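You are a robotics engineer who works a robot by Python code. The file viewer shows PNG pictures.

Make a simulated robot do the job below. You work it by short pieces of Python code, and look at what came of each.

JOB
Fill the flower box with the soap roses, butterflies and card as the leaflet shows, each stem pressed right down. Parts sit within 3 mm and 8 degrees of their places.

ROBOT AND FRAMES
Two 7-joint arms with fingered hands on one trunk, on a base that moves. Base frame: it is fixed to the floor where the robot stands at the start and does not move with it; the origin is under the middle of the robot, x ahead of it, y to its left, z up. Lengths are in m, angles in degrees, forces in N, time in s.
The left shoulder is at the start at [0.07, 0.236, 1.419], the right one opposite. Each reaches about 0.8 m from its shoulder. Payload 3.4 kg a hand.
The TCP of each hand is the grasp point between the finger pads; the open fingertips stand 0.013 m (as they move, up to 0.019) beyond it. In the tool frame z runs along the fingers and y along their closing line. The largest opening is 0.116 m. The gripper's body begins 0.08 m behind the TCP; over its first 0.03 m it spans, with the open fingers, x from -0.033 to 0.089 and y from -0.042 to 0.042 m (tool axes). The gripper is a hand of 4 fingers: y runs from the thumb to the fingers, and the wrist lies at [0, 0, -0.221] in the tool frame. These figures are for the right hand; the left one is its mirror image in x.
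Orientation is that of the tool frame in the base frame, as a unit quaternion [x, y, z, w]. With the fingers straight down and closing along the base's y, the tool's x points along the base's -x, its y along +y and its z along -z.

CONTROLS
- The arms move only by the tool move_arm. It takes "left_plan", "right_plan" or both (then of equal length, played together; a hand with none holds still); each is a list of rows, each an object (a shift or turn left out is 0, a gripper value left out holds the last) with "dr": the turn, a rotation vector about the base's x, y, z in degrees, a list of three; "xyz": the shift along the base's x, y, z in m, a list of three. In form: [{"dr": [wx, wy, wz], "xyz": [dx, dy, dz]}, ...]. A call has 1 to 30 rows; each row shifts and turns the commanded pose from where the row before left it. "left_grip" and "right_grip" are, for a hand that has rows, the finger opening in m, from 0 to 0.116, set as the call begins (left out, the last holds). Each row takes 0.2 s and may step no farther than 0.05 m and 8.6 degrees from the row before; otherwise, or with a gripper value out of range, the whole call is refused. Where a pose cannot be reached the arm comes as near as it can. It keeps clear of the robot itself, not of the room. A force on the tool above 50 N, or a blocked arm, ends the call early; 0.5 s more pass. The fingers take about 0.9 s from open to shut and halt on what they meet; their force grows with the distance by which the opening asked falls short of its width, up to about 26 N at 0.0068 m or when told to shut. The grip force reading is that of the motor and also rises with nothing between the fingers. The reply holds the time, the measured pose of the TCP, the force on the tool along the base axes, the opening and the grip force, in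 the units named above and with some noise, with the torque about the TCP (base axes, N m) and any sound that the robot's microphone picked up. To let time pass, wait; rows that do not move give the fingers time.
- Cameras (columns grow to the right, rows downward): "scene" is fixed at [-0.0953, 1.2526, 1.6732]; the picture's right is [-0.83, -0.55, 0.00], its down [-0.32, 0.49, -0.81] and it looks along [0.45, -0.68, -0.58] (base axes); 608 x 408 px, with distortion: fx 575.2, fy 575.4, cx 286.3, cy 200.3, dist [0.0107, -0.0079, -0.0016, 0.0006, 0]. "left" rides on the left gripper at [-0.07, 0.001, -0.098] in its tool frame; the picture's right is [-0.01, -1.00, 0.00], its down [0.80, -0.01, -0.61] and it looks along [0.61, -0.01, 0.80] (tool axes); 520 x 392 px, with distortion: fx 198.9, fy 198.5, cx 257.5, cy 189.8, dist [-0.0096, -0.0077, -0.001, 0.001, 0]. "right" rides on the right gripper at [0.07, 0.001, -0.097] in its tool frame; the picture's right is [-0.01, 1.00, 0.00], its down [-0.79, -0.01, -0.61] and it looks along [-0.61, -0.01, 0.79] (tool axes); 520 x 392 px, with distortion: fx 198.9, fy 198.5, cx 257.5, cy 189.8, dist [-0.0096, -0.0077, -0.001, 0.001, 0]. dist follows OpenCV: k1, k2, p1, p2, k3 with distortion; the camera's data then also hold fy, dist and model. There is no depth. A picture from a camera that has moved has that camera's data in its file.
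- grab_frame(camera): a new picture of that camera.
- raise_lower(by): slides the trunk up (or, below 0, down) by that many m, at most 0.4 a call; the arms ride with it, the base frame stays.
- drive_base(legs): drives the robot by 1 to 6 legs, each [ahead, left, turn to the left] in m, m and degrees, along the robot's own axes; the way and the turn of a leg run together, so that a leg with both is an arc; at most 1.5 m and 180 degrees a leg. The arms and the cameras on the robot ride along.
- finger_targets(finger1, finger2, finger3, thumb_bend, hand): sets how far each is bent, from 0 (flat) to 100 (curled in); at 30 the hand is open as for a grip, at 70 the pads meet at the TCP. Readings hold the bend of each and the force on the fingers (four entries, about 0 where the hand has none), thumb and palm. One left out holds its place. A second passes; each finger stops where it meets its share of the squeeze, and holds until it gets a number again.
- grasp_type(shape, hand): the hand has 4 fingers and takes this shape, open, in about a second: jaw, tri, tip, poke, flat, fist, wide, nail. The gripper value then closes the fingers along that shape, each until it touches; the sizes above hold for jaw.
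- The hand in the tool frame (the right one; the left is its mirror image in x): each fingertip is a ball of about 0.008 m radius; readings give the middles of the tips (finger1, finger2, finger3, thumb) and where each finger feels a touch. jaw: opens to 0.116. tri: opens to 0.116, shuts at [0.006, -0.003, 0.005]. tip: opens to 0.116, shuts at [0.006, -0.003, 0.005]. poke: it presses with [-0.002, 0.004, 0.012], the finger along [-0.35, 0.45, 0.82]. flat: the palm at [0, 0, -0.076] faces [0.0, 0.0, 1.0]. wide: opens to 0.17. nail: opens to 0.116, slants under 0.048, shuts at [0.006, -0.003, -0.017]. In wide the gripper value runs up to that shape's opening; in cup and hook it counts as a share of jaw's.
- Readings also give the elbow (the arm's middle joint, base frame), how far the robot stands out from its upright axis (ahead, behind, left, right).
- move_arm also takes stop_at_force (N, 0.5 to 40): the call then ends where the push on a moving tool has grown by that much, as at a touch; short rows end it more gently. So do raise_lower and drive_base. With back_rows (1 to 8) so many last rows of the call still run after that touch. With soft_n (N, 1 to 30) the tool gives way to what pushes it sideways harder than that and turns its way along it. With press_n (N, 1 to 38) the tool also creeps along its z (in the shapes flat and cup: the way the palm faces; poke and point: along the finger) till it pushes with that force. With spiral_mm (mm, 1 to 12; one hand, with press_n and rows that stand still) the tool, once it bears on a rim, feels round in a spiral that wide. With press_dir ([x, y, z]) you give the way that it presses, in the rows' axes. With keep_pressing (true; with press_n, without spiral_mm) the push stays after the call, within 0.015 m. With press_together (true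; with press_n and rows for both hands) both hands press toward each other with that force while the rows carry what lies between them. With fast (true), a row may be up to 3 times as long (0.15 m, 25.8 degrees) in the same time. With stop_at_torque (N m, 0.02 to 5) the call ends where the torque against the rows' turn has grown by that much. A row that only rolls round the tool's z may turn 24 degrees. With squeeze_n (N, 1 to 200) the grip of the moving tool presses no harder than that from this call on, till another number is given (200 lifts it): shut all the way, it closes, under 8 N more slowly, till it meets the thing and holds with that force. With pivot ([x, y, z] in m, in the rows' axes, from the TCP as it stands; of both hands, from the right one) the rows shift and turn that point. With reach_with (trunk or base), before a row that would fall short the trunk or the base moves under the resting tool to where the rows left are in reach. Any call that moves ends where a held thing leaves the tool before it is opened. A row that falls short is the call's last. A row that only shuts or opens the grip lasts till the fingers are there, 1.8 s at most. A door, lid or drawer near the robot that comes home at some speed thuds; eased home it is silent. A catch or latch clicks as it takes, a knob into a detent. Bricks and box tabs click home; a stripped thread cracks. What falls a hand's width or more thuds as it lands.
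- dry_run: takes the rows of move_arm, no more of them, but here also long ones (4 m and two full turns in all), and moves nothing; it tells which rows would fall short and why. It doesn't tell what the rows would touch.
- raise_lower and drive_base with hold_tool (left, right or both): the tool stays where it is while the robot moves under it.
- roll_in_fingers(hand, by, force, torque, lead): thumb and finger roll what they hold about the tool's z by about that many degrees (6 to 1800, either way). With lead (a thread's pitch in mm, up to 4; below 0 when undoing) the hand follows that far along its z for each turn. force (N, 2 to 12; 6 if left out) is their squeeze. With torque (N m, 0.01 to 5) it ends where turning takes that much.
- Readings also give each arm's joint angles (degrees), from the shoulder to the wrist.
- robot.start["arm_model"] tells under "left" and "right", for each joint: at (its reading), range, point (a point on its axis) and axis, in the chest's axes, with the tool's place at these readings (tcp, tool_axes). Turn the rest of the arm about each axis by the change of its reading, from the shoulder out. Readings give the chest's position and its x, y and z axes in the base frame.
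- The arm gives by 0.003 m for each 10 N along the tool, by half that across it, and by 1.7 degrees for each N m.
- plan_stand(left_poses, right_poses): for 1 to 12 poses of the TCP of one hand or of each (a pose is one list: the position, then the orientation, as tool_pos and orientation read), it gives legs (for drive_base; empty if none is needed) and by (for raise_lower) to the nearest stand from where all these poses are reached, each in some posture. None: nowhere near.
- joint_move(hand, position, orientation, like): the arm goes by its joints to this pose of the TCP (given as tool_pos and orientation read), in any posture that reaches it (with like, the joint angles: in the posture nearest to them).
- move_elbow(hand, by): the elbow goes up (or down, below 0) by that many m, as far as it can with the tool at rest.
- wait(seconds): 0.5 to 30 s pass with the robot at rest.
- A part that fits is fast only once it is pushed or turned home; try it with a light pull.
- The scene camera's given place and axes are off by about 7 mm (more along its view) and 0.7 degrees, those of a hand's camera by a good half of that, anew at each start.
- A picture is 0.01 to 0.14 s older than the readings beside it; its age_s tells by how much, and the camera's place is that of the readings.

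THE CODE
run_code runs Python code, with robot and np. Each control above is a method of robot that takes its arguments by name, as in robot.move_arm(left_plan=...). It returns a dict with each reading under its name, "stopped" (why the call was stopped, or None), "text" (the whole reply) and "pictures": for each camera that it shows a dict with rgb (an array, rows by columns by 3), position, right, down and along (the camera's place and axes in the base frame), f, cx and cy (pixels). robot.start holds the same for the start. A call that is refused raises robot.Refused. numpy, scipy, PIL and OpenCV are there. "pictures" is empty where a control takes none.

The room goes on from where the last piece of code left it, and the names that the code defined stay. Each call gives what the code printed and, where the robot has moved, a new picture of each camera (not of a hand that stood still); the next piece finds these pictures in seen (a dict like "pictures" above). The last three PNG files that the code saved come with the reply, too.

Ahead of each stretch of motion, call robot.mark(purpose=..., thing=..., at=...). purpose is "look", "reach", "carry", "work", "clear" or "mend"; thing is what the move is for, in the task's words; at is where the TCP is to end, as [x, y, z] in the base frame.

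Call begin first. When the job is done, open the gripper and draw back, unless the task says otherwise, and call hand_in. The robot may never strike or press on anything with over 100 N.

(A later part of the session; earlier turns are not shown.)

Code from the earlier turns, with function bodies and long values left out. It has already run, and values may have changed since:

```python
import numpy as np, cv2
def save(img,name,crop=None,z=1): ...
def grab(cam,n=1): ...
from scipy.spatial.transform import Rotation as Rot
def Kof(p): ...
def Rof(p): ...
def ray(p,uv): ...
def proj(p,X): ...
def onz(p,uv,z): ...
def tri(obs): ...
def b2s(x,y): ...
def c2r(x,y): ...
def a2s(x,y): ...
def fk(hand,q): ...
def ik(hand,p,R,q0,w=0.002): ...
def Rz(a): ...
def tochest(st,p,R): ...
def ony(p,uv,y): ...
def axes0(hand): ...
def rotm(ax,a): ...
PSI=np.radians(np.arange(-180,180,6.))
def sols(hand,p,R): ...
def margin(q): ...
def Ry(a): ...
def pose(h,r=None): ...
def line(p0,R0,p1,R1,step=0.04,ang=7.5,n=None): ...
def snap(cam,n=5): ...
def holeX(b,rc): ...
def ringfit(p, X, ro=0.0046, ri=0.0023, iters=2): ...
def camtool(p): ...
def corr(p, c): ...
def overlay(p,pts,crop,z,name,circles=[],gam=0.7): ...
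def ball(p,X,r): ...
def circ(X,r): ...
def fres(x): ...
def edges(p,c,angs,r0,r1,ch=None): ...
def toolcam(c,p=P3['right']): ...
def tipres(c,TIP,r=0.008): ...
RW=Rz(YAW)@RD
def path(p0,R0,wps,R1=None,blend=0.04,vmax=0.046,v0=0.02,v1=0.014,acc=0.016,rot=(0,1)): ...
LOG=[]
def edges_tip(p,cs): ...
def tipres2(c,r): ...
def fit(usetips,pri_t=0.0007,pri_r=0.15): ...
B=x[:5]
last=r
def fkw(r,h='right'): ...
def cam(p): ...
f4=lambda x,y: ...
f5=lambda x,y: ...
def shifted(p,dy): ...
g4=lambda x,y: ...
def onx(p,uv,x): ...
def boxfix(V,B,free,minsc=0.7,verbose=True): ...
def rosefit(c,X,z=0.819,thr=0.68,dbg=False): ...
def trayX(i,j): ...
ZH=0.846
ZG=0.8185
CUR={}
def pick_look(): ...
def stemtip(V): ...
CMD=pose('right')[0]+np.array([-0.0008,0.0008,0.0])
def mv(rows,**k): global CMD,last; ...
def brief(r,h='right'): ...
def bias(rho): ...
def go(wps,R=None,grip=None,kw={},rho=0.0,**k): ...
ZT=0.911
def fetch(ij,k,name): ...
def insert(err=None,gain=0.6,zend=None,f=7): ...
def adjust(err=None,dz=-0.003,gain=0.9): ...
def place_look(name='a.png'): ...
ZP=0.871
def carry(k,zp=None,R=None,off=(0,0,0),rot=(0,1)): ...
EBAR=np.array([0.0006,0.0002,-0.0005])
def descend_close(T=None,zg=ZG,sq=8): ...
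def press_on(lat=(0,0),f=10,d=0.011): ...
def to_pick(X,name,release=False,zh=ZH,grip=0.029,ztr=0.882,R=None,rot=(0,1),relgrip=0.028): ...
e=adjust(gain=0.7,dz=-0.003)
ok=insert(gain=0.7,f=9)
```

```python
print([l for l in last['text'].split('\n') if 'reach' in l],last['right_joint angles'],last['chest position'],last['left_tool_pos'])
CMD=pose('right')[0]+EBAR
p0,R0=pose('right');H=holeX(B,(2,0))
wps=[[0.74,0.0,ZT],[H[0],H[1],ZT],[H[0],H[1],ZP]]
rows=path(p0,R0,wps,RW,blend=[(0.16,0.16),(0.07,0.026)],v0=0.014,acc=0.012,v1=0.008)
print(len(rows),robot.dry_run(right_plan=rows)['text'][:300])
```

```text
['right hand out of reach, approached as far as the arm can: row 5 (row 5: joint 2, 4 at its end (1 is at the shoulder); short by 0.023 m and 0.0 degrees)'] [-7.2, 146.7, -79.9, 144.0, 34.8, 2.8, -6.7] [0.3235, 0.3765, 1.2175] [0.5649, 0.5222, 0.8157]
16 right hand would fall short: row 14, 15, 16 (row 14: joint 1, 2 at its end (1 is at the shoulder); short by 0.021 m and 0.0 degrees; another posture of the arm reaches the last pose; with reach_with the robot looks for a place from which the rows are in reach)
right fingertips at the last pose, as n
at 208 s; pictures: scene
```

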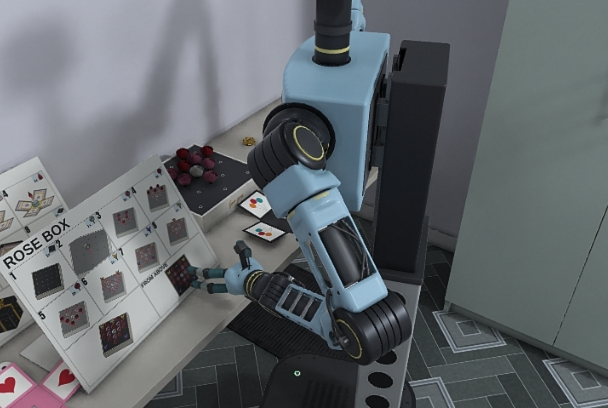

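```python
for via,z,vm in [((0.74,0.0),ZT,0.03),((0.78,-0.04),ZT,0.046),((0.82,-0.03),ZT,0.046),((0.85,0.0),ZT,0.046),((0.70,0.0),ZT,0.046),((0.72,-0.08),ZT,0.046),((0.74,0.0),0.93,0.046),((0.80,-0.02),ZT,0.03)]:
    wps=[[via[0],via[1],z],[H[0],H[1],z],[H[0],H[1],ZP]]
    rows=path(p0,R0,wps,RW,blend=[(0.16,0.16),(0.07,0.026)],v0=0.014,acc=0.012,v1=0.008,vmax=vm)
    print(via,z,vm,len(rows),robot.dry_run(right_plan=rows)['text'][:150].split('\n')[0])
print([(np.round(l['right_tool_pos'],2).tolist(),np.round(l['right_joint angles']).tolist()) for l in LOG[-16:]])
```

```text
(0.74, 0.0) 0.911 0.03 21 right hand would fall short: row 19, 20, 21 (row 19: joint 1, 2 at its end (1 is at the shoulder); short by 0.018 m and 0.0 degrees; another posture o
(0.78, -0.04) 0.911 0.046 17 right hand would fall short: row 15, 16, 17 (row 15: joint 1, 2 at its end (1 is at the shoulder); short by 0.02 m and 0.0 degrees; another posture of
(0.82, -0.03) 0.911 0.046 17 right hand would fall short: row 15, 16, 17 (row 15: joint 1, 2 at its end (1 is at the shoulder); short by 0.02 m and 0.0 degrees; another posture of
(0.85, 0.0) 0.911 0.046 17 right hand would fall short: row 15, 16, 17 (row 15: joint 1, 2 at its end (1 is at the shoulder); short by 0.021 m and 0.0 degrees; another posture o
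(0.7, 0.0) 0.911 0.046 15 right hand would fall short: row 13, 14, 15 (row 13: joint 1, 2 at its end (1 is at the shoulder); short by 0.02 m and 0.0 degrees; another posture of
(0.72, -0.08) 0.911 0.046 17 right hand would fall short: row 15, 16, 17 (row 15: joint 1, 2 at its end (1 is at the shoulder); short by 0.02 m and 0.0 degrees; another posture of
(0.74, 0.0) 0.93 0.046 16 right hand would fall short: row 14, 15 (row 14: joint 1, 2 at its end (1 is at the shoulder); short by 0.025 m and 0.0 degrees; another posture of th
(0.8, -0.02) 0.911 0.03 22 right hand would fall short: row 20, 21, 22 (row 20: joint 1, 2 at its end (1 is at the shoulder); short by 0.02 m and 0.0 degrees; another posture of
[([0.57, -0.23, 0.82], [54.0, 122.0, -118.0, 89.0, 124.0, -35.0, -126.0]), ([0.57, -0.23, 0.82], [54.0, 122.0, -118.0, 89.0, 124.0, -35.0, -126.0]), ([0.89, 0.27, 0.87], [42.0, 42.0, -44.0, 89.0, 56.0, -97.0, -40.0]), ([0.89, 0.27, 0.87], [42.0, 43.0, -44.0, 89.0, 56.0, -97.0, -40.0]), ([0.89, 0.27, 0.83], [39.0, 41.0, -46.0, 85.0, 54.0, -92.0, -42.0]), ([0.89, 0.27, 0.83], [39.0, 41.0, -46.0, 85.0, 54.0, -92.0, -42.0]), ([0.57, -0.28, 0.84], [54.0, 120.0, -118.0, 77.0, 135.0, -42.0, -139.0]), ([0.57, -0.28, 0.82], [58.0, 116.0, -124.0, 73.0, 138.0, -40.0, -141.0]), ([0.57, -0.28, 0.82], [58.0, 116.0, -124.0, 73.0, 138.0, -40.0, -141.0]), ([0.89, 0.17, 0.87], [28.0, 54.0, -29.0, 93.0, 59.0, -96.0, -51.0]), ([0.88, 0.18, 0.84], [25.0, 52.0, -30.0, 91.0, 56.0, -91.0, -51.0]), ([0.88, 0.18, 0.84], [26.0, 52.0, -30.0, 90.0, 56.0, -91.0, -52.0]), ([0.52, -0.07, 0.85], [-8.0, 130.0, -90.0, 132.0, 102.0, 8.0, -83.0]), ([0.52, -0.07, 0.82], [-19.0, 123.0, -82.0, 128.0, 115.0, 13.0, -92.0]), ([0.52, -0.07, 0.82], [-19.0, 123.0, -82.0, 128.0, 115.0, 13.0, -92.0]), ([0.56, -0.02, 0.91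], [-7.0, 147.0, -80.0, 144.0, 35.0, 3.0, -7.0])]
at 208 s; pictures: scene
```

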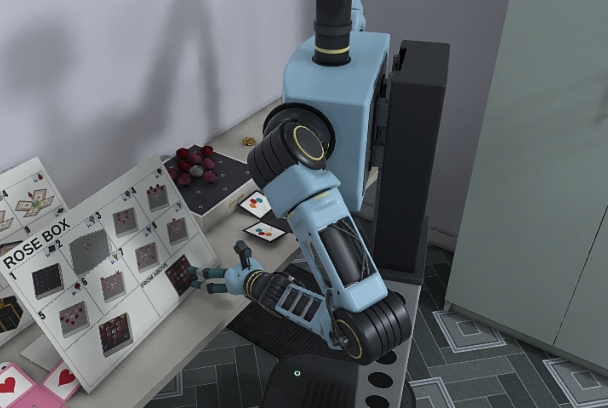

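```python
stn=(0.323-0.008*0.949+0.0005,0.3765-0.008*0.315,18.3,-0.2025)
qn=np.array(last['right_joint angles'])
for P in [pose('right')[0],(0.66,-0.02,ZT),(0.74,0.04,ZT)]:
    p,R=tochest(stn,P,RW);q,el=sols('right',p,R)
    print(P)
    if q is None: continue
    for i in range(0,60,2):
        ms=[margin(q[k,i]) for k in range(4)];k=int(np.argmax(ms))
        if ms[k]>-6: print('  ',round(np.degrees(PSI[i])),np.round(q[0,i]),round(ms[0]),round(ms[1]),np.round(el[i],2))
print(last['right_elbow'])
```

```text
[ 0.559  -0.0192  0.9065]
   -180 [ 174.   33.  101.  144. -179.   -2. -153.] -15 -4 [ 0.09 -0.41  0.21]
   -168 [-172.   35.   95.  144.  100.  -11.  -76.] -106 -106 [ 0.04 -0.41  0.21]
   -156 [-157.   35.   89.  144.   91.  -22.  -72.] -91 -91 [-0.01 -0.42  0.19]
   -144 [-143.   34.   83.  144.   87.  -33.  -73.] -77 -77 [-0.06 -0.41  0.17]
   -132 [-129.   32.   78.  144.   83.  -44.  -74.] -63 -63 [-0.11 -0.41  0.13]
   -120 [-116.   29.   73.  144.   79.  -54.  -77.] -50 -50 [-0.14 -0.39  0.09]
   -72 [-69.  12.  65. 144.  62. -96. -91.] -3 -3 [-0.17 -0.32 -0.11]
   -60 [ -58.    7.   66.  144.   56. -105.  -97.] 0 0 [-0.16 -0.29 -0.15]
   -48 [ -47.    2.   67.  144.   49. -114. -104.] 0 0 [-0.13 -0.27 -0.19]
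   48 [  46.  -11.  100.  144.  -48. -114.  161.] 0 0 [ 0.26 -0.21 -0.19]
   60 [  58.   -8.  105.  144.  -56. -105.  154.] 0 0 [ 0.29 -0.22 -0.15]
   72 [ 69.  -5. 108. 144. -62. -96. 149.] 0 0 [ 0.32 -0.24 -0.11]
   84 [ 80.  -1. 111. 144. -67. -86. 144.] 0 0 [ 0.33 -0.26 -0.06]
   96 [ 91.   3. 113. 144. -72. -76. 140.] 0 0 [ 0.34 -0.28 -0.01]
   108 [102.   8. 114. 144. -75. -65. 137.] 0 0 [ 0.33 -0.3   0.04]
   120 [113.  13. 115. 144. -79. -55. 134.] 0 0 [ 0.31 -0.32  0.09]
   132 [124.  18. 114. 144. -83. -44. 132.] 0 0 [ 0.28 -0.35  0.13]
   144 [136.  23. 112. 144. -87. -33. 130.] 0 0 [ 0.24 -0.37  0.17]
   156 [148.  27. 109. 144. -91. -22. 130.] 0 0 [ 0.2  -0.38  0.19]
   168 [ 161.   30.  105.  144. -100.  -11.  133.] 0 0 [ 0.15 -0.4   0.21]
(0.66, -0.02, 0.911)
   -180 [ 161.   31.  123.  132. -180.  -13. -133.] -16 9 [ 0.15 -0.4   0.2 ]
   -168 [173.  37. 120. 132. 136. -17. -94.] -3 -3 [ 0.1  -0.42  0.2 ]
   -156 [-174.   42.  116.  132.  115.  -25.  -77.] -108 -108 [ 0.06 -0.44  0.18]
   -144 [-159.   47.  109.  132.  103.  -35.  -70.] -93 -93 [ 0.01 -0.45  0.16]
   -132 [-142.   50.  101.  132.   95.  -45.  -68.] -76 -76 [-0.02 -0.46  0.13]
   -120 [-125.   51.   91.  132.   89.  -56.  -67.] -59 -59 [-0.06 -0.47  0.09]
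   -108 [-107.   50.   81.  132.   83.  -66.  -68.] -41 -41 [-0.08 -0.46  0.04]
   -96 [-90.  47.  72. 132.  78. -77. -70.] -24 -24 [-0.1  -0.46 -0.01]
   -84 [-75.  43.  65. 132.  72. -87. -73.] -9 -9 [-0.11 -0.44 -0.06]
   -72 [-62.  38.  60. 132.  66. -96. -76.] 4 4 [-0.1  -0.42 -0.11]
   -60 [ -50.   32.   57.  132.   59. -106.  -81.] 9 9 [-0.09 -0.4  -0.15]
   -48 [ -39.   26.   56.  132.   51. -114.  -87.] 1 1 [-0.07 -0.38 -0.19]
   48 [  44.  -13.   83.  132.  -51. -114. -178.] -6 1 [ 0.26 -0.2  -0.19]
   60 [  56.  -13.   90.  132.  -59. -106.  176.] -4 9 [ 0.29 -0.2  -0.15]
   72 [ 67. -13.  96. 132. -66. -96. 171.] 1 10 [ 0.32 -0.2  -0.11]
   84 [ 79. -11. 102. 132. -72. -87. 167.] 5 12 [ 0.33 -0.21 -0.06]
   96 [ 90.  -8. 108. 132. -78. -77. 165.] 7 12 [ 0.34 -0.23 -0.01]
   108 [101.  -4. 113. 132. -83. -66. 163.] 9 12 [ 0.34 -0.24  0.04]
   120 [111.   1. 117. 132. -89. -56. 162.] 10 12 [ 0.33 -0.27  0.09]
   132 [121.   6. 120. 132. -95. -46. 162.] 10 12 [ 0.3  -0.29  0.13]
   144 [ 131.   12.  123.  132. -103.  -35.  165.] 7 12 [ 0.27 -0.32  0.16]
   156 [ 141.   19.  124.  132. -114.  -25.  172.] 0 12 [ 0.24 -0.35  0.18]
   168 [ 151.   25.  124.  132. -136.  -17. -172.] 0 12 [ 0.2  -0.37  0.2 ]
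(0.74, 0.04, 0.911)
   -180 [ 150.   25.  143.  124. -180.  -17. -114.] -16 4 [ 0.21 -0.37  0.2 ]
   -168 [158.  34. 144. 124. 145. -20. -84.] 3 3 [ 0.17 -0.4   0.19]
   -156 [166.  43. 143. 124. 123. -28. -67.] 4 4 [ 0.13 -0.44  0.18]
   -144 [176.  52. 141. 124. 109. -37. -58.] -6 -6 [ 0.1  -0.46  0.15]
   -132 [-170.   60.  134.  124.  100.  -47.  -54.] -104 -104 [ 0.07 -0.48  0.12]
   -120 [-151.   67.  121.  124.   92.  -57.  -53.] -85 -85 [ 0.04 -0.5   0.08]
   -108 [-122.   71.   99.  124.   86.  -67.  -53.] -56 -56 [ 0.02 -0.5   0.04]
   -96 [-88.  70.  72. 124.  80. -77. -55.] -22 -22 [-0.   -0.5  -0.01]
   -84 [-63.  65.  53. 124.  74. -87. -57.] 3 3 [-0.01 -0.49 -0.06]
   -72 [-46.  57.  43. 124.  67. -96. -60.] 19 19 [-0.01 -0.48 -0.11]
   -60 [ -34.   49.   38.  124.   60. -105.  -65.] 10 10 [-0.01 -0.45 -0.15]
   -48 [ -25.   40.   36.  124.   52. -114.  -71.] 1 1 [ 0.   -0.42 -0.19]
   48 [  42.  -20.   68.  124.  -51. -114. -157.] 1 1 [ 0.25 -0.17 -0.19]
   60 [  53.  -24.   77.  124.  -60. -105. -163.] -1 -1 [ 0.28 -0.15 -0.15]
   72 [  65.  -25.   87.  124.  -67.  -96. -168.] -2 -2 [ 0.3  -0.15 -0.11]
   84 [  77.  -25.   97.  124.  -74.  -87. -171.] -2 -2 [ 0.32 -0.15 -0.06]
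   96 [  89.  -23.  106.  124.  -80.  -77. -173.] -1 0 [ 0.33 -0.16 -0.01]
   108 [ 100.  -19.  115.  124.  -86.  -67. -175.] -3 4 [ 0.33 -0.17  0.04]
   120 [ 110.  -13.  122.  124.  -92.  -57. -175.] -3 10 [ 0.33 -0.2   0.08]
   132 [ 120.   -7.  129.  124. -100.  -47. -173.] -1 16 [ 0.31 -0.23  0.12]
   144 [ 128.    0.  134.  124. -109.  -37. -170.] 2 13 [ 0.29 -0.26  0.15]
   156 [ 136.    8.  138.  124. -122.  -28. -161.] 9 9 [ 0.27 -0.29  0.18]
   168 [ 143.   17.  141.  124. -145.  -20. -144.] 6 6 [ 0.24 -0.33  0.19]
[0.5515, 0.0199, 1.4304]
at 208 s; pictures: none, as the robot has not moved
```

```python
def w_of(q):
    x,R,_=fk('right',q);A=np.array(last['chest axes']).T
    return np.array(last['chest position'])+A@x+[0.003,0,-0.001],A@R
for P,lk in [((0.80,0.25,0.93),(35,55,-40,110,62,-100,-30)),((0.8395,0.36,0.925),(52,40,-52,95,58,-100,-20)),((0.68,-0.01,0.925),(40,125,-85,130,95,-48,-70))]:
    p,R=tochest(stn,P,RW);q1,e=ik('right',p,R,np.array(lk,float));print(P,np.round(q1),e)
    for s in np.linspace(0,1,9):
        x,R=w_of(qn+(q1-qn)*s);print('   ',np.round(x,3),round(np.degrees(np.arccos(-R[2,2]))))
```

```text
(0.8, 0.25, 0.93) [  34.   57.  -38.  116.   66. -103.  -27.] 0.00013215370014472974
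    [ 0.559 -0.019  0.904] 0
    [ 0.602 -0.013  0.87 ] 4
    [0.647 0.005 0.845] 8
    [0.692 0.034 0.83 ] 11
    [0.733 0.07  0.827] 13
    [0.766 0.113 0.837] 12
    [0.79  0.16  0.857] 10
    [0.802 0.207 0.888] 5
Traceback (most recent call last):
  File "code57", line 8, in <module>
    x,R=w_of(qn+(q1-qn)*s);print('   ',np.round(x,3),round(np.degrees(np.arccos(-R[2,2]))))
                                                     ~~~~~^^^^^^^^^^^^^^^^^^^^^^^^^^^^^^^^
ValueError: cannot convert float NaN to integer
at 208 s; pictures: none, as the robot has not moved
```

```python
for P,lk in [((0.68,-0.01,0.925),(40,125,-85,130,95,-48,-70)),((0.70,0.0,0.93),(35,125,-80,130,95,-48,-65)),((0.74,0.04,0.93),(25,115,-55,127,92,-57,-53)),((0.66,-0.02,0.925),(50,130,-88,132,90,-56,-67))]:
    p,R=tochest(stn,P,RW);q1,e=ik('right',p,R,np.array(lk,float));print(P,np.round(q1),e,fk('right',q1)[2][3])
    for s in np.linspace(0,1,7):
        x,R=w_of(qn+(q1-qn)*s);print('   ',np.round(x,3),round(np.degrees(np.arccos(min(1,-R[2,2])))))
```

```text
(0.68, -0.01, 0.925) [ 42. 128. -77. 131.  95. -53. -66.] 0.00019728890321071347 [-0.0268 -0.47    0.1116]
    [ 0.559 -0.019  0.904] 0
    [ 0.599 -0.04   0.901] 7
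    [ 0.628 -0.054  0.901] 12
    [ 0.649 -0.06   0.904] 13
    [ 0.663 -0.055  0.907] 12
    [ 0.674 -0.037  0.912] 7
    [ 0.683 -0.009  0.924] 0
(0.7, 0.0, 0.93) [ 38. 125. -70. 129.  97. -54. -63.] 0.00022079506511523878 [-0.009  -0.4766  0.1109]
    [ 0.559 -0.019  0.904] 0
    [ 0.602 -0.039  0.899] 7
    [ 0.635 -0.052  0.899] 12
    [ 0.66  -0.056  0.901] 13
    [ 0.678 -0.048  0.906] 12
    [ 0.692 -0.029  0.914] 7
    [0.703 0.001 0.929] 0
(0.74, 0.04, 0.93) [ 27. 116. -55. 125.  96. -57. -55.] 0.000136220950656567 [ 0.0352 -0.4921  0.0963]
    [ 0.559 -0.019  0.904] 0
    [ 0.607 -0.033  0.893] 7
    [ 0.648 -0.039  0.889] 11
    [ 0.682 -0.035  0.89 ] 13
    [ 0.708 -0.021  0.896] 11
    [0.729 0.005 0.908] 7
    [0.743 0.041 0.929] 0
(0.66, -0.02, 0.925) [ 52. 131. -85. 132.  92. -56. -68.] 7.43837295950099e-05 [-0.0577 -0.4615  0.0983]
    [ 0.559 -0.019  0.904] 0
    [ 0.598 -0.044  0.904] 8
    [ 0.624 -0.061  0.906] 13
    [ 0.641 -0.069  0.909] 15
    [ 0.65  -0.065  0.911] 13
    [ 0.657 -0.048  0.915] 8
    [ 0.663 -0.019  0.924] 0
at 208 s; pictures: none, as the robot has not moved
```

```python
robot.mark(purpose='mend',thing='red soap rose',at=[0.70,0.0,0.93])
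last=robot.joint_move(hand='right',position=[0.70,0.0,0.93],orientation=Rot.from_matrix(RW).as_quat().tolist(),like=[38,125,-70,129,97,-54,-63])
CMD=np.array([0.70,0.0,0.93]);brief(last);print(last['right_joint angles'])
def go(wps,R=None,grip=None,kw={},rho=0.0,check=True,**k):
    p0,R0=pose('right');wps=[np.array(w,float) for w in wps];b=bias(rho)
    for i in range(len(wps)):
        if np.linalg.norm((wps[i]-p0)[:2])>1e-6 or len(wps)==1: wps[i]=wps[i]+b
    rows=path(p0,R0,wps,RW if R is None else R,**k)
    if check:
        t=robot.dry_run(right_plan=rows)['text']
        if not t.startswith('every'): raise Exception(t[:300])
    kw=dict(kw)
    if grip is not None: kw['right_grip']=grip
    return mv(rows,**kw)
H=holeX(B,(2,0));CUR['k']=(2,0)
robot.mark(purpose='carry',thing=CUR['name'],at=[H[0],H[1],0.834])
go([[0.80,0.12,0.915],[H[0],H[1],ZT],[H[0],H[1],ZP]],blend=[(0.12,0.12),(0.07,0.026)],v0=0.018,acc=0.014,v1=0.008)
print(last['right_joint angles'])
place_look();save(snap('left',3)['rgb'],'b.png',(270,0,450,75),6)
```

```text
Traceback (most recent call last):
  File "code59", line 3, in <module>
    last=robot.joint_move(hand='right',position=[0.70,0.0,0.93],orientation=Rot.from_matrix(RW).as_quat().tolist(),like=[38,125,-70,129,97,-54,-63])
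Refused: it found no way there; nothing moved
at 208 s; pictures: scene
```

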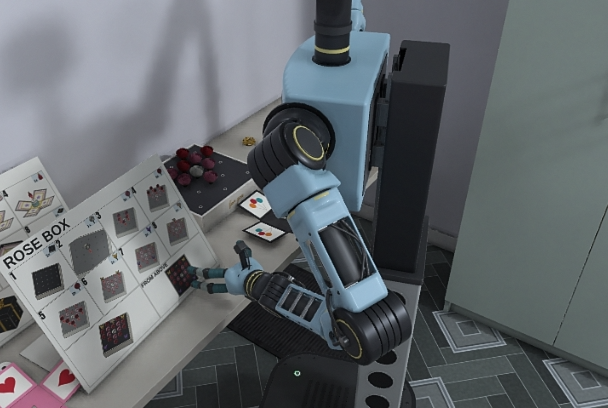

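```python
p0,R0=pose('right');H=holeX(B,(2,0))
for v1,v2 in [((0.58,-0.10),(0.78,0.0)),((0.58,-0.16),(0.78,-0.05)),((0.62,-0.20),(0.80,0.0)),((0.54,-0.10),(0.70,-0.05)),((0.52,-0.12),(0.70,-0.02)),((0.57,-0.25),(0.75,0.0))]:
  for z in (0.90,0.875):
    wps=[[v1[0],v1[1],z],[v2[0],v2[1],ZT],[H[0],H[1],ZT],[H[0],H[1],ZP]]
    rows=path(p0,R0,wps,RW,blend=[(0.04,0.04),(0.12,0.12),(0.07,0.026)],v0=0.014,acc=0.012,v1=0.008)
    print(v1,v2,z,len(rows),robot.dry_run(right_plan=rows)['text'][:110].split('\n')[0])
```

```text
(0.58, -0.1) (0.78, 0.0) 0.9 18 every row is in reach
(0.58, -0.1) (0.78, 0.0) 0.875 18 every row is in reach
(0.58, -0.16) (0.78, -0.05) 0.9 21 every row is in reach
(0.58, -0.16) (0.78, -0.05) 0.875 21 every row is in reach
(0.62, -0.2) (0.8, 0.0) 0.9 22 every row is in reach
(0.62, -0.2) (0.8, 0.0) 0.875 22 every row is in reach
(0.54, -0.1) (0.7, -0.05) 0.9 18 right hand would fall short: row 16, 17, 18 (row 16: joint 1, 2 at its end (1 is at the shoulder); short by 0.
(0.54, -0.1) (0.7, -0.05) 0.875 19 every row is in reach
(0.52, -0.12) (0.7, -0.02) 0.9 19 right hand would fall short: row 17, 18, 19 (row 17: joint 1, 2 at its end (1 is at the shoulder); short by 0.
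(0.52, -0.12) (0.7, -0.02) 0.875 19 every row is in reach
(0.57, -0.25) (0.75, 0.0) 0.9 23 every row is in reach
(0.57, -0.25) (0.75, 0.0) 0.875 23 every row is in reach
at 208 s; pictures: scene
```

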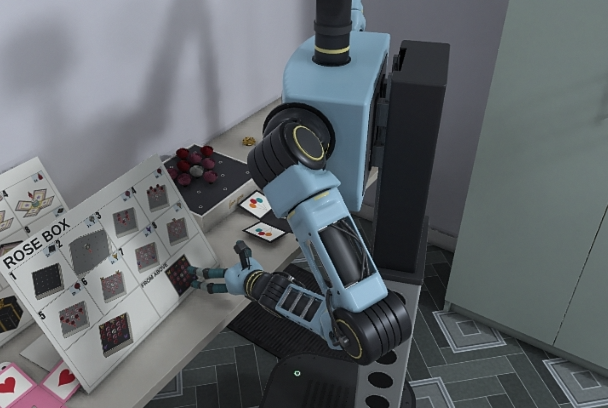

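```python
def go(wps,R=None,grip=None,kw={},rho=0.0,check=True,**k):
    p0,R0=pose('right');wps=[np.array(w,float) for w in wps];b=bias(rho)
    for i in range(len(wps)):
        if np.linalg.norm((wps[i]-p0)[:2])>1e-6 or len(wps)==1: wps[i]=wps[i]+b
    rows=path(p0,R0,wps,RW if R is None else R,**k)
    if check:
        t=robot.dry_run(right_plan=rows)['text']
        if not t.startswith('every'): raise Exception(t[:300])
    kw=dict(kw)
    if grip is not None: kw['right_grip']=grip
    return mv(rows,**kw)
CUR['k']=(2,0)
robot.mark(purpose='mend',thing=CUR['name'],at=[H[0],H[1],ZP])
go([[0.58,-0.11,0.903],[0.78,0.0,ZT],[H[0],H[1],ZT],[H[0],H[1],ZP]],blend=[(0.04,0.04),(0.12,0.12),(0.07,0.026)],v0=0.014,acc=0.012,v1=0.008)
print(last['right_joint angles'])
place_look();save(snap('left',3)['rgb'],'b.png',(270,0,450,75),6)
```

```text
t 215.2 p [0.8412 0.3701 0.8715] E [-0.6  1.1 -1. ] rot [-0.1  0.1 -1.3] F [-0.3, -0.9, -0.3] gap 0.0128 ff [8.8, 2.7, 8.8, 0.0, 2.0, 0.1] []
[40.9, 28.9, -45.9, 91.6, -132.0, 102.4, 150.7]
holes 4 off [-0.2  0.1] stem px [250.7  153.8  150.8    0.09] tip in tool [-0.7  0.6 50.1] tip-hole [ 2.1 -0.4  9. ]
at 215 s; pictures: scene, right, a.png, b.png
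```

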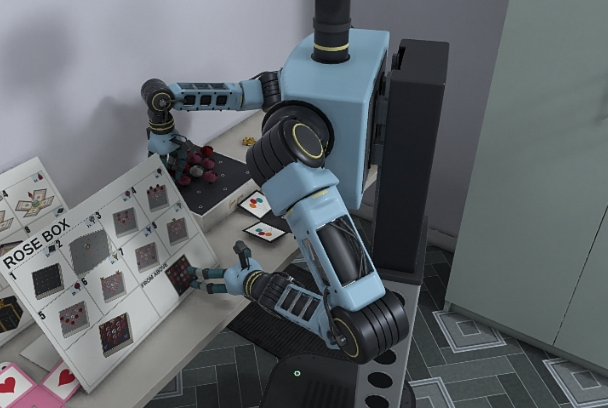

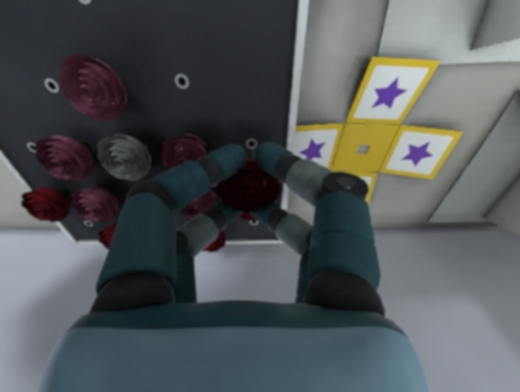

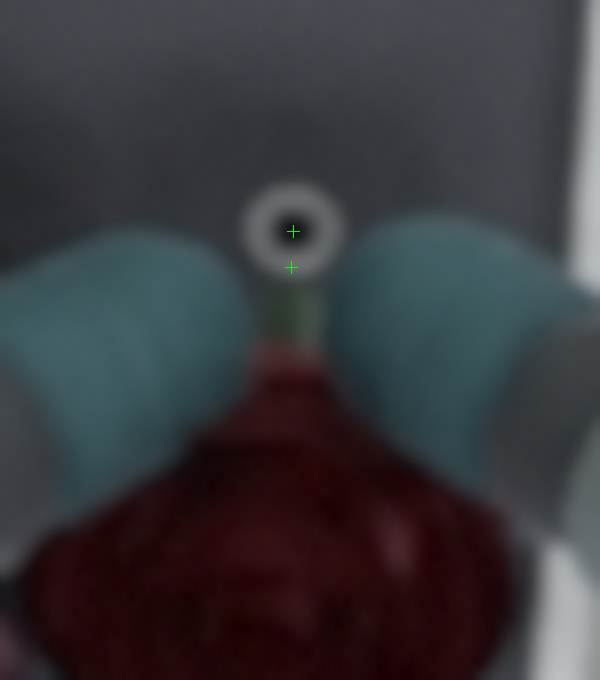

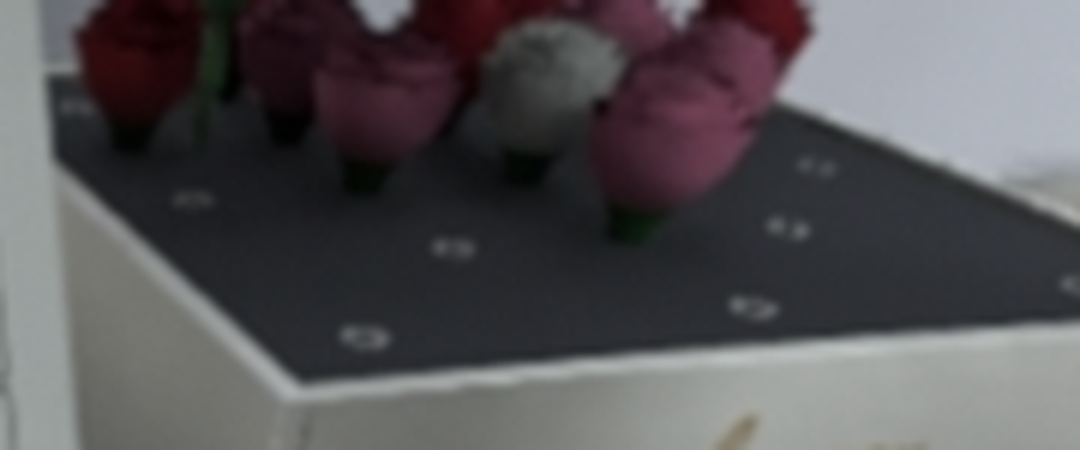

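```python
SH=np.array([0.461,0.174])
def segdist(a,b):
    a,b=np.array(a[:2]),np.array(b[:2]);t=np.clip((SH-a)@(b-a)/((b-a)@(b-a)),0,1);return np.linalg.norm(a+t*(b-a)-SH)
def vias(a,b):
    c=[[],[(0.72,0.02)],[(0.76,-0.02)],[(0.78,-0.06)]]
    return c if segdist(a,b)>0.275 else c[1:]
def tryall(cands,**k):
    msg=None
    for wps,bl in cands:
        try: return go(wps,blend=bl,**k)
        except robot.Refused: raise
        except Exception as e:
            if 'fall short' not in str(e): raise
            msg=str(e);print('   (path not taken)',msg[:120])
    raise Exception(msg)
def carry(k,zp=None,R=None,off=(0,0,0),rot=(0,1),zt=None):
    H=holeX(B,k)+off;p0=pose('right')[0];CUR['k']=k;zp=zp or ZP;zt=zt or ZT
    robot.mark(purpose='carry',thing=CUR['name'],at=[H[0],H[1],0.834])
    c=[([[p0[0],p0[1],zt]]+[[v[0],v[1],zt] for v in vs]+[[H[0],H[1],zt],[H[0],H[1],zp]],[(0.052,0.09)]+[(0.15,0.15)]*len(vs)+[(0.07,0.026)]) for vs in vias(p0,H)]
    r=tryall(c,R=R,v0=0.01,acc=0.012,v1=0.008,rot=rot);print('   q',np.round(r['right_joint angles']));return r
def to_pick(X,name,release=False,zh=ZH,grip=0.029,ztr=0.882,R=None,rot=(0,1),relgrip=0.028):
    if release:
        p0=pose('right')[0]
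        robot.mark(purpose='clear',thing=CUR['name'],at=[p0[0],p0[1],ztr])
        ez=(CMD-p0)[2]
        mv([{'xyz':[0,0,float(-ez) if ez<-0.002 else 0]}],right_grip=relgrip)
    p0,R0=pose('right');up=p0[2]<0.865
    c=[([[p0[0],p0[1],ztr+0.004]]*int(up)+[[v[0],v[1],ztr+0.002] for v in vs]+[[X[0],X[1],ztr],[X[0],X[1],zh]],[(0.022,0.06)]*int(up)+[(0.15,0.15)]*len(vs)+[(0.09,0.03)]) for vs in vias(p0,X)]
    robot.mark(purpose='reach',thing=name,at=[X[0],X[1],ZG])
    CUR.update(name=name,X=np.array(X))
    r=tryall(c,R=R,grip=None if release else grip,v0=0.014,acc=0.014,v1=0.01,rot=rot);print('   q',np.round(r['right_joint angles']));return r
ok=insert(gain=0.7,f=9)
if ok: fetch((3,1),(2,4),'red soap rose')
```

```text
t 218.3 p [0.8412 0.3712 0.8317] E [-2.1  0.3  0. ] rot [-0.1  0.2 -1.3] F [-0.4, 1.8, -1.0] gap 0.0132 ff [11.0, 3.5, 9.4, 0.1, 1.3, 0.1] ['heard: snap', 'stopped in row 13 (right hand): the force on the tool change']
   below seat 4.6 mm True OK
t 219.6 p [0.8405 0.3682 0.8321] E [-1.4  3.3 -0.4] rot [-0.1  0.1 -1.3] F [0.0, 0.3, -0.6] gap 0.0278 ff [0.1, 0.0, 0.1, 0.0, 0.0, 0.0] []
t 224.4 p [ 0.522  -0.1216  0.8443] E [1.4 2.2 1.2] rot [ 0.   0.1 -1.9] F [-0.5, 0.0, -0.5] gap 0.0278 ff [0.0, 0.0, 0.0, 0.0, 0.0, 0.0] []
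   q [  30.  131. -111.  120.  -66.   15.   71.]
rose [-1.3  0.9] 0.0187 38 0.0006 hand err [ 0.6 -2.8]
t 226.1 p [ 0.5248 -0.1203  0.8174] E [-1.3  2.5  1.4] rot [ 0.1  0.  -1.6] F [0.0, 0.2, 0.4] gap 0.0278 ff [0.0, 0.1, 0.0, 0.0, 0.1, 0.0] []
t 227.1 p [ 0.5246 -0.1202  0.8177] E [-1.1  2.4  1.1] rot [ 0.1  0.  -1.6] F [0.2, -0.4, 1.2] gap 0.018 ff [3.2, 3.4, 3.2, 0.1, 3.1, 0.1] []
   grasp err [ 2.1 -1.2 -0.8] [[0.0194, 0.0134, 0.0027], [-0.0187, 0.0137, 0.0042], [-0.0189, -0.0141, 0.0035], [0.019, -0.0151, 0.0045]] [-0.11, 0.15, 0.08] 8.1
t 231.4 p [0.8357 0.1736 0.8696] E [-0.1  1.7  0.9] rot [ 0.1  0.  -1.6] F [0.1, 0.0, 0.0] gap 0.0176 ff [4.8, 6.6, 4.6, 0.1, 6.8, 0.1] []
   q [-54. 126.  17. 106. -77.  45. 143.]
holes 3 off [ 0.1 -0.3] stem px [250.2  151.13 145.7    0.17] tip in tool [ 2.   0.3 50.5] tip-hole [-1.3 -0.7  6.7]
at 231 s; pictures: scene, right, a.png, b.png
```

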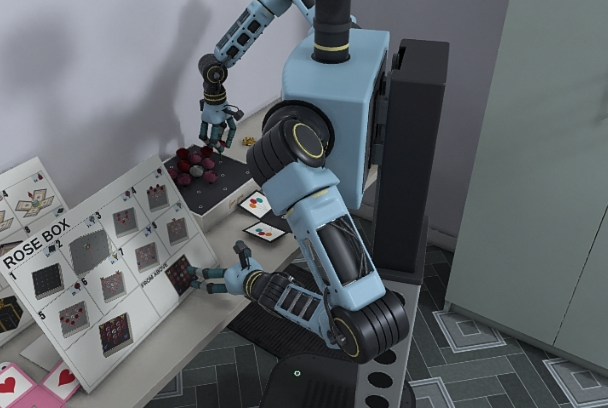

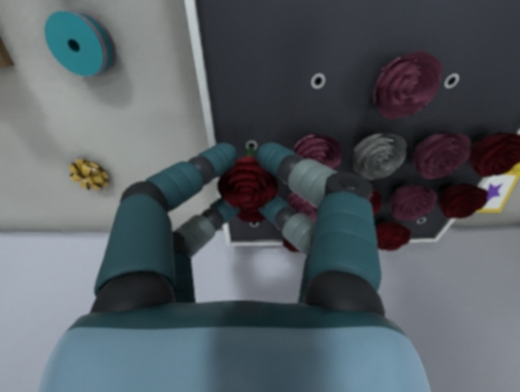

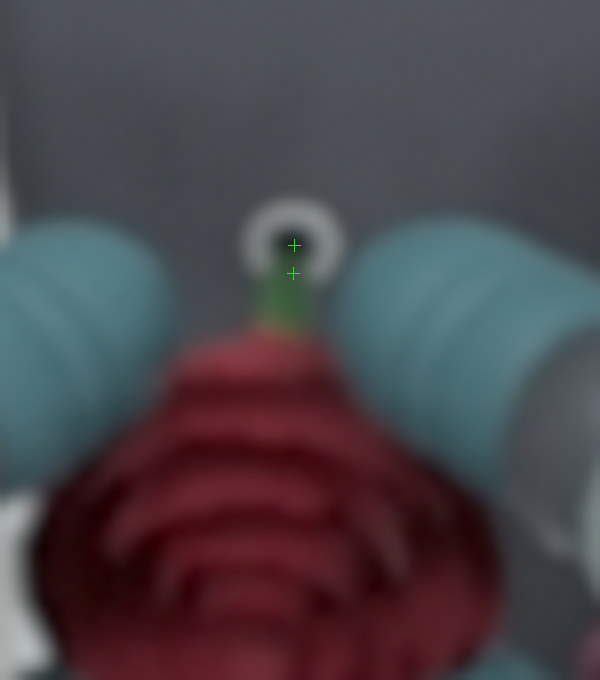

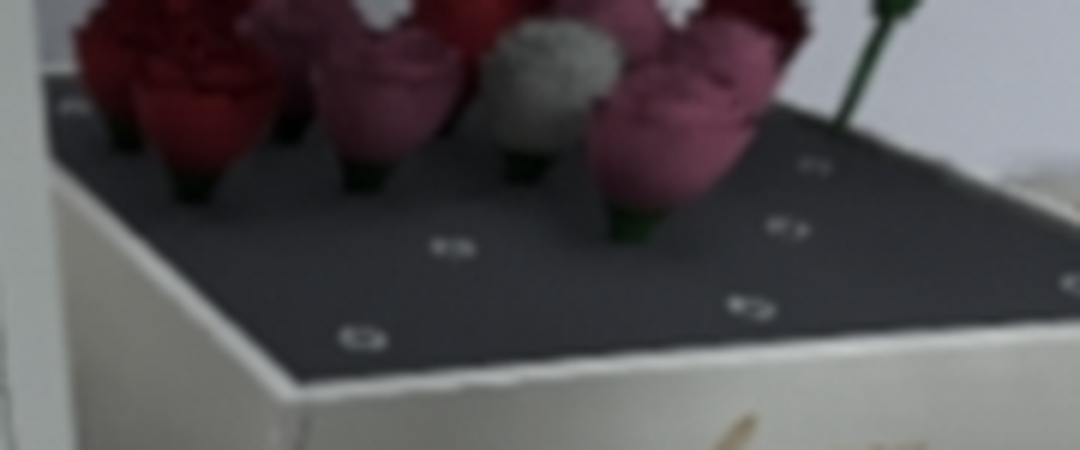

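```python
t=robot.dry_run(right_plan=[{'xyz':[0,0,-0.005]}]*9)['text'];print(t[:150])
ok=False
if t.startswith('every'): ok=insert(gain=0.7,f=9)
if ok: fetch((3,2),(3,1),'red soap rose')
```

```text
every row is in reach
right fingertips at the last pose, as now bent (base frame): [[0.817, 0.186, 0.823], [0.855, 0.186, 0.823], [0.855, 0.16, 0.822]
t 234.4 p [0.837  0.1749 0.8344] E [-0.4  0.9  0. ] rot [ 0.2  0.1 -1.4] F [-0.2, 4.4, 2.8] gap 0.0178 ff [6.3, 7.4, 4.4, 0.1, 7.3, 0.0] ['heard: snap', 'stopped in row 12 (right hand): the force on the tool change']
   below seat 2.3 mm True OK
t 236.2 p [0.8378 0.1752 0.8337] E [-1.2  0.6  0.7] rot [ 0.   0.2 -1.4] F [-0.9, -0.1, -0.4] gap 0.0288 ff [0.0, 0.1, 0.0, 0.0, 0.0, 0.0] []
t 240.4 p [ 0.5196 -0.1749  0.8433] E [2.4 2.5 2.2] rot [ 0.  -0.2 -1.4] F [-0.7, 0.9, -0.8] gap 0.0271 ff [0.0, 0.0, 0.1, 0.0, 0.0, 0.1] []
   q [  41.  132. -116.  108.  -56.   23.   55.]
rose [-1.3 -0.5] 0.0187 39 0.0007 hand err [-0.5 -1.8]
t 242.0 p [ 0.5221 -0.1722  0.818 ] E [0.5 0.6 1.4] rot [ 0.1 -0.2 -1.4] F [-0.1, -0.3, 0.8] gap 0.0271 ff [0.1, 0.0, 0.1, 0.1, 0.1, 0.0] []
t 243.4 p [ 0.522  -0.1722  0.8182] E [0.6 0.6 1.1] rot [ 0.1 -0.2 -1.4] F [-0.1, 1.0, -0.3] gap 0.0132 ff [6.6, 3.4, 6.6, 0.0, 2.3, 0.0] []
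   grasp err [ 0.8  0.7 -0.3] [[0.0187, 0.0117, 0.0025], [-0.0185, 0.0119, 0.0031], [-0.0189, -0.0147, 0.004], [0.0191, -0.0104, 0.0037]] [-0.01, 0.0, -0.06] 5.6
t 248.3 p [0.7905 0.3195 0.8675] E [-0.2  4.   3. ] rot [-0.1  0.1 -1.4] F [-0.6, 0.5, -0.2] gap 0.0124 ff [5.5, 3.5, 6.3, 0.0, 3.4, 0.0] []
   q [-64. 146.  33. 110. -80.  45. 170.]
holes 4 off [-0.8  0.5] stem px [248.9  153.68 149.1    0.18] tip in tool [ 0.  -0.9 51. ] tip-hole [ 1.5 -5.2  4.1]
at 248 s; pictures: scene, right, a.png, b.png
```

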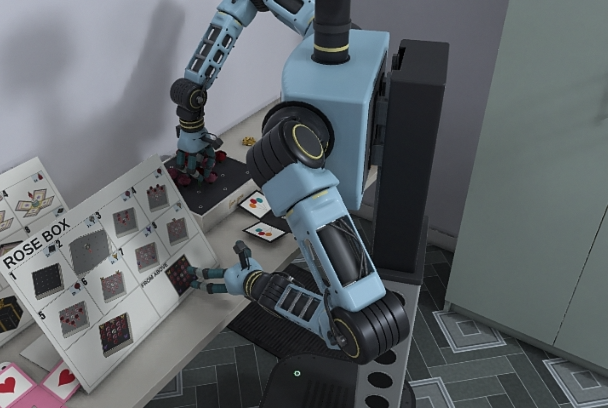

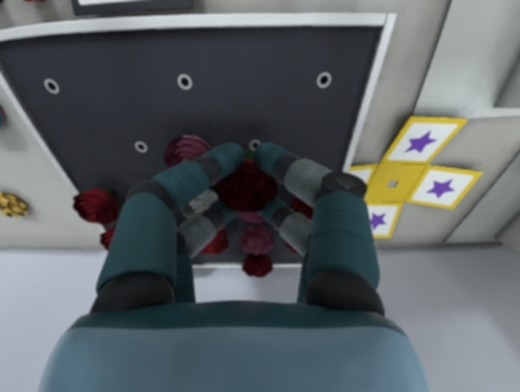

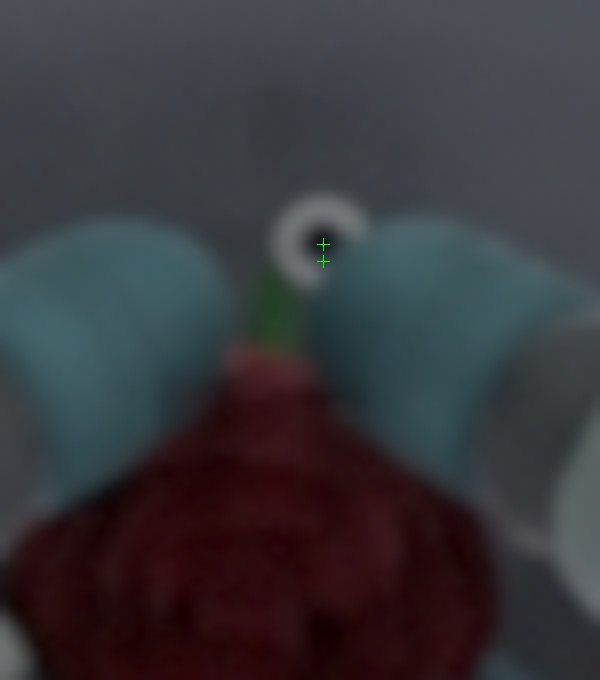

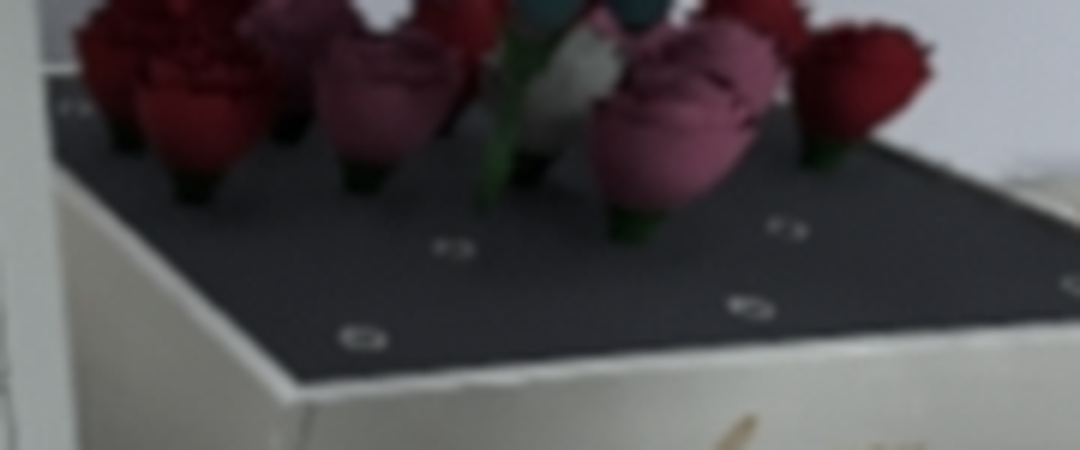

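```python
qn=np.array(last['right_joint angles']);print(qn,last['right_elbow'])
x0,R0_,_=fk('right',qn);A=np.array(last['chest axes']).T
for d in ([0,0,0],[-0.0015,0.005,0],[-0.0015,0.005,-0.015],[-0.0015,0.005,-0.035]):
    q1,e=ik('right',x0+A.T@d,R0_,qn);print(d,np.round(q1,1),round(e,3))
print(robot.dry_run(right_plan=[{'xyz':[-0.0015,0.005,0]}]+[{'xyz':[0,0,-0.005]}]*9)['text'])
```

```text
[-64.3 146.3  32.7 109.6 -79.5  44.7 170.1] [0.7179, 0.1107, 1.3026]
[0, 0, 0] [-64.3 146.2  32.8 109.6 -79.6  44.8 170.1] 0.0
[-0.0015, 0.005, 0] [-64.7 147.   33.3 109.4 -79.5  44.8 170.8] 0.0
[-0.0015, 0.005, -0.015] [-66.  147.   32.2 109.2 -81.3  42.4 171.6] 0.485
[-0.0015, 0.005, -0.035] [-66.  147.   29.  109.9 -82.8  37.4 172. ] 1.679
right hand would fall short: row 3, 4, 5, 6, 8, 9, 10 (row 3: joint 1, 2, 7 at its end (1 is at the shoulder); short by 0.004 m and 0.0 degrees; another posture of the arm reaches the last pose; with reach_with the robot looks for a place from which the rows are in reach)
right fingertips at the last pose, as now bent (base frame): [[0.77, 0.337, 0.821], [0.808, 0.336, 0.821], [0.808, 0.312, 0.82], [0.77, 0.316, 0.821]]
at 248 s; pictures: scene
```

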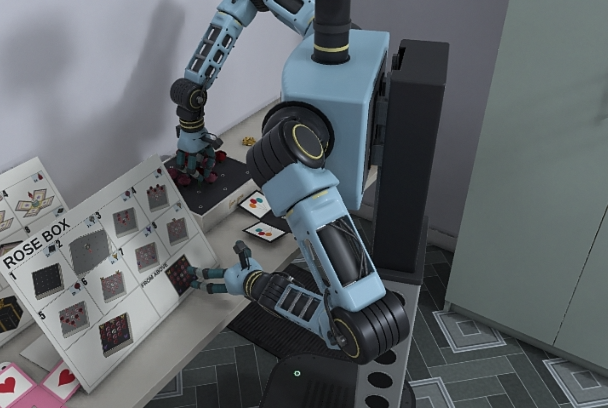

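```python
H=holeX(B,(3,3));p0,R0=pose('right')
for z in (0.871,0.825):
    q1,e=ik('right',x0+A.T@(np.array([H[0],H[1],z])-p0),R0_,qn);print(np.round(q1,1),round(e,3))
wps=[[p0[0],p0[1]-0.002,0.915],[H[0],H[1],0.915],[H[0],H[1],ZP]];bl=[(0.016,0.03),(0.03,0.018)]
rows=path(p0,R0,wps,RW,blend=bl,v0=0.012,acc=0.008,v1=0.008,vmax=0.024)
t=robot.dry_run(right_plan=rows+[{'xyz':[0,0,-0.009]}]*5)['text'];print(t[:200])
if t.startswith('every'):
    CUR['k']=(3,3)
    robot.mark(purpose='mend',thing=CUR['name'],at=[H[0],H[1],ZP])
    go(wps,blend=bl,v0=0.012,acc=0.008,v1=0.008,vmax=0.024);print(last['right_joint angles'])
    place_look();save(snap('left',3)['rgb'],'b.png',(270,0,450,75),6)
```

```text
[-54.  130.6  19.8 117.1 -85.   44.4 160.9] 0.001
[-63.6 134.3  20.8 112.3 -88.9  38.2 164.2] 0.0
every row is in reach
right fingertips at the last pose, as now bent (base frame): [[0.769, 0.238, 0.824], [0.807, 0.237, 0.824], [0.806, 0.213, 0.823], [0.768, 0.217, 0.824]]
t 250.6 p [0.7884 0.2211 0.8691] E [-0.5  4.4  1.4] rot [-0.2  0.1 -1.4] F [0.4, 0.1, 0.3] gap 0.0123 ff [5.8, 3.3, 6.7, 0.0, 3.8, 0.0] []
[-55.4, 128.7, 21.2, 116.8, -86.7, 45.5, 160.9]
holes 4 off [ 0.3 -0.3] stem px [249.2  153.93 149.3    0.18] tip in tool [-0.1 -0.6 51. ] tip-hole [ 1.  -4.6  5.7]
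at 251 s; pictures: scene, right, a.png, b.png
```

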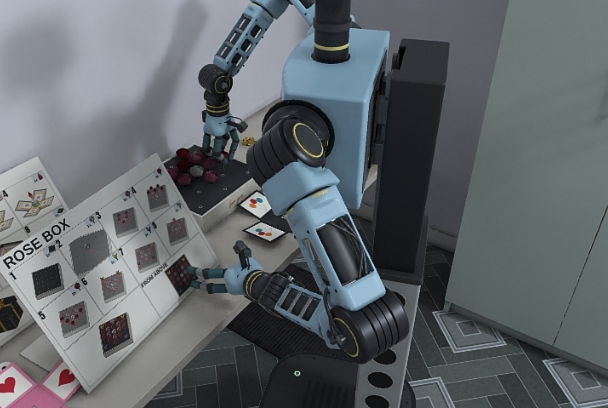

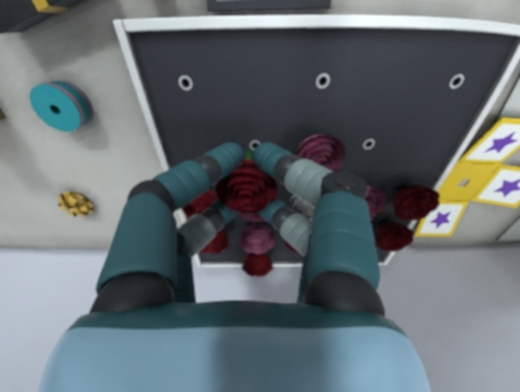

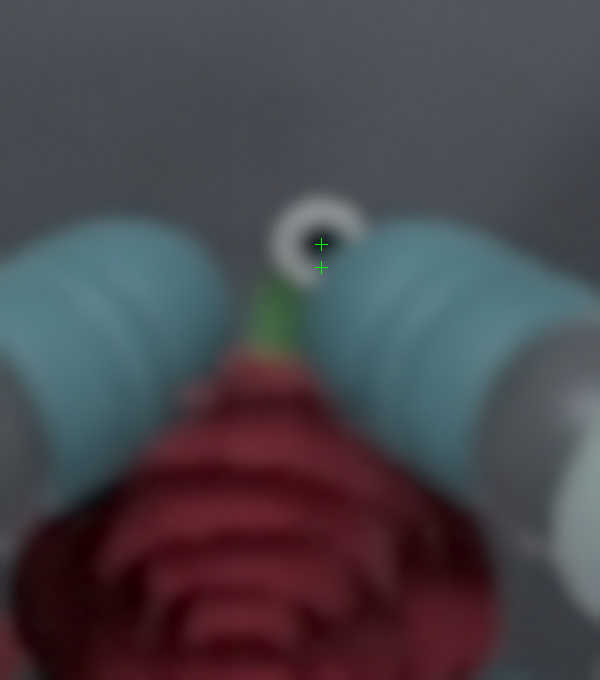

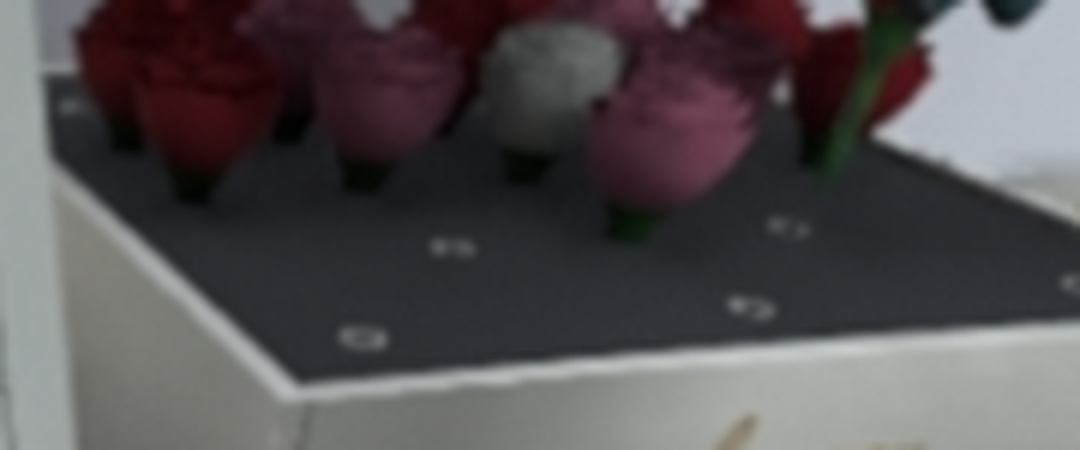

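```python
EBAR=np.array([-0.0003,0.0024,0.001])
e=adjust(gain=0.95,dz=-0.001)
save(snap('left',3)['rgb'],'b.png',(270,0,450,75),6)
ok=False
if np.linalg.norm(e[:2])<0.002: ok=insert(gain=0.6,f=9)
print(last['right_joint angles'])
```

```text
t 251.4 p [0.7872 0.2265 0.8675] E [-0.2  3.4  2. ] rot [-0.2  0.1 -1.4] F [0.6, 0.2, 0.0] gap 0.0123 ff [5.8, 3.2, 6.7, 0.1, 3.7, 0.0] []
holes 4 off [-1.1  0.7] stem px [249.26 154.25 149.8    0.18] tip in tool [-0.4 -0.6 51. ] tip-hole [ 1.4 -0.2  4.1]
t 254.3 p [0.7865 0.2274 0.8318] E [-0.4  2.6  0. ] rot [-0.2  0.  -1.4] F [2.3, -1.2, 1.2] gap 0.0126 ff [7.0, 4.7, 8.9, 0.0, 3.8, 0.0] ['heard: snap', 'stopped in row 11 (right hand): the force on the tool change']
   below seat 5.4 mm True OK
[-63.5, 133.0, 22.3, 113.0, -89.8, 40.1, 164.5]
at 254 s; pictures: scene, right, a.png, b.png
```

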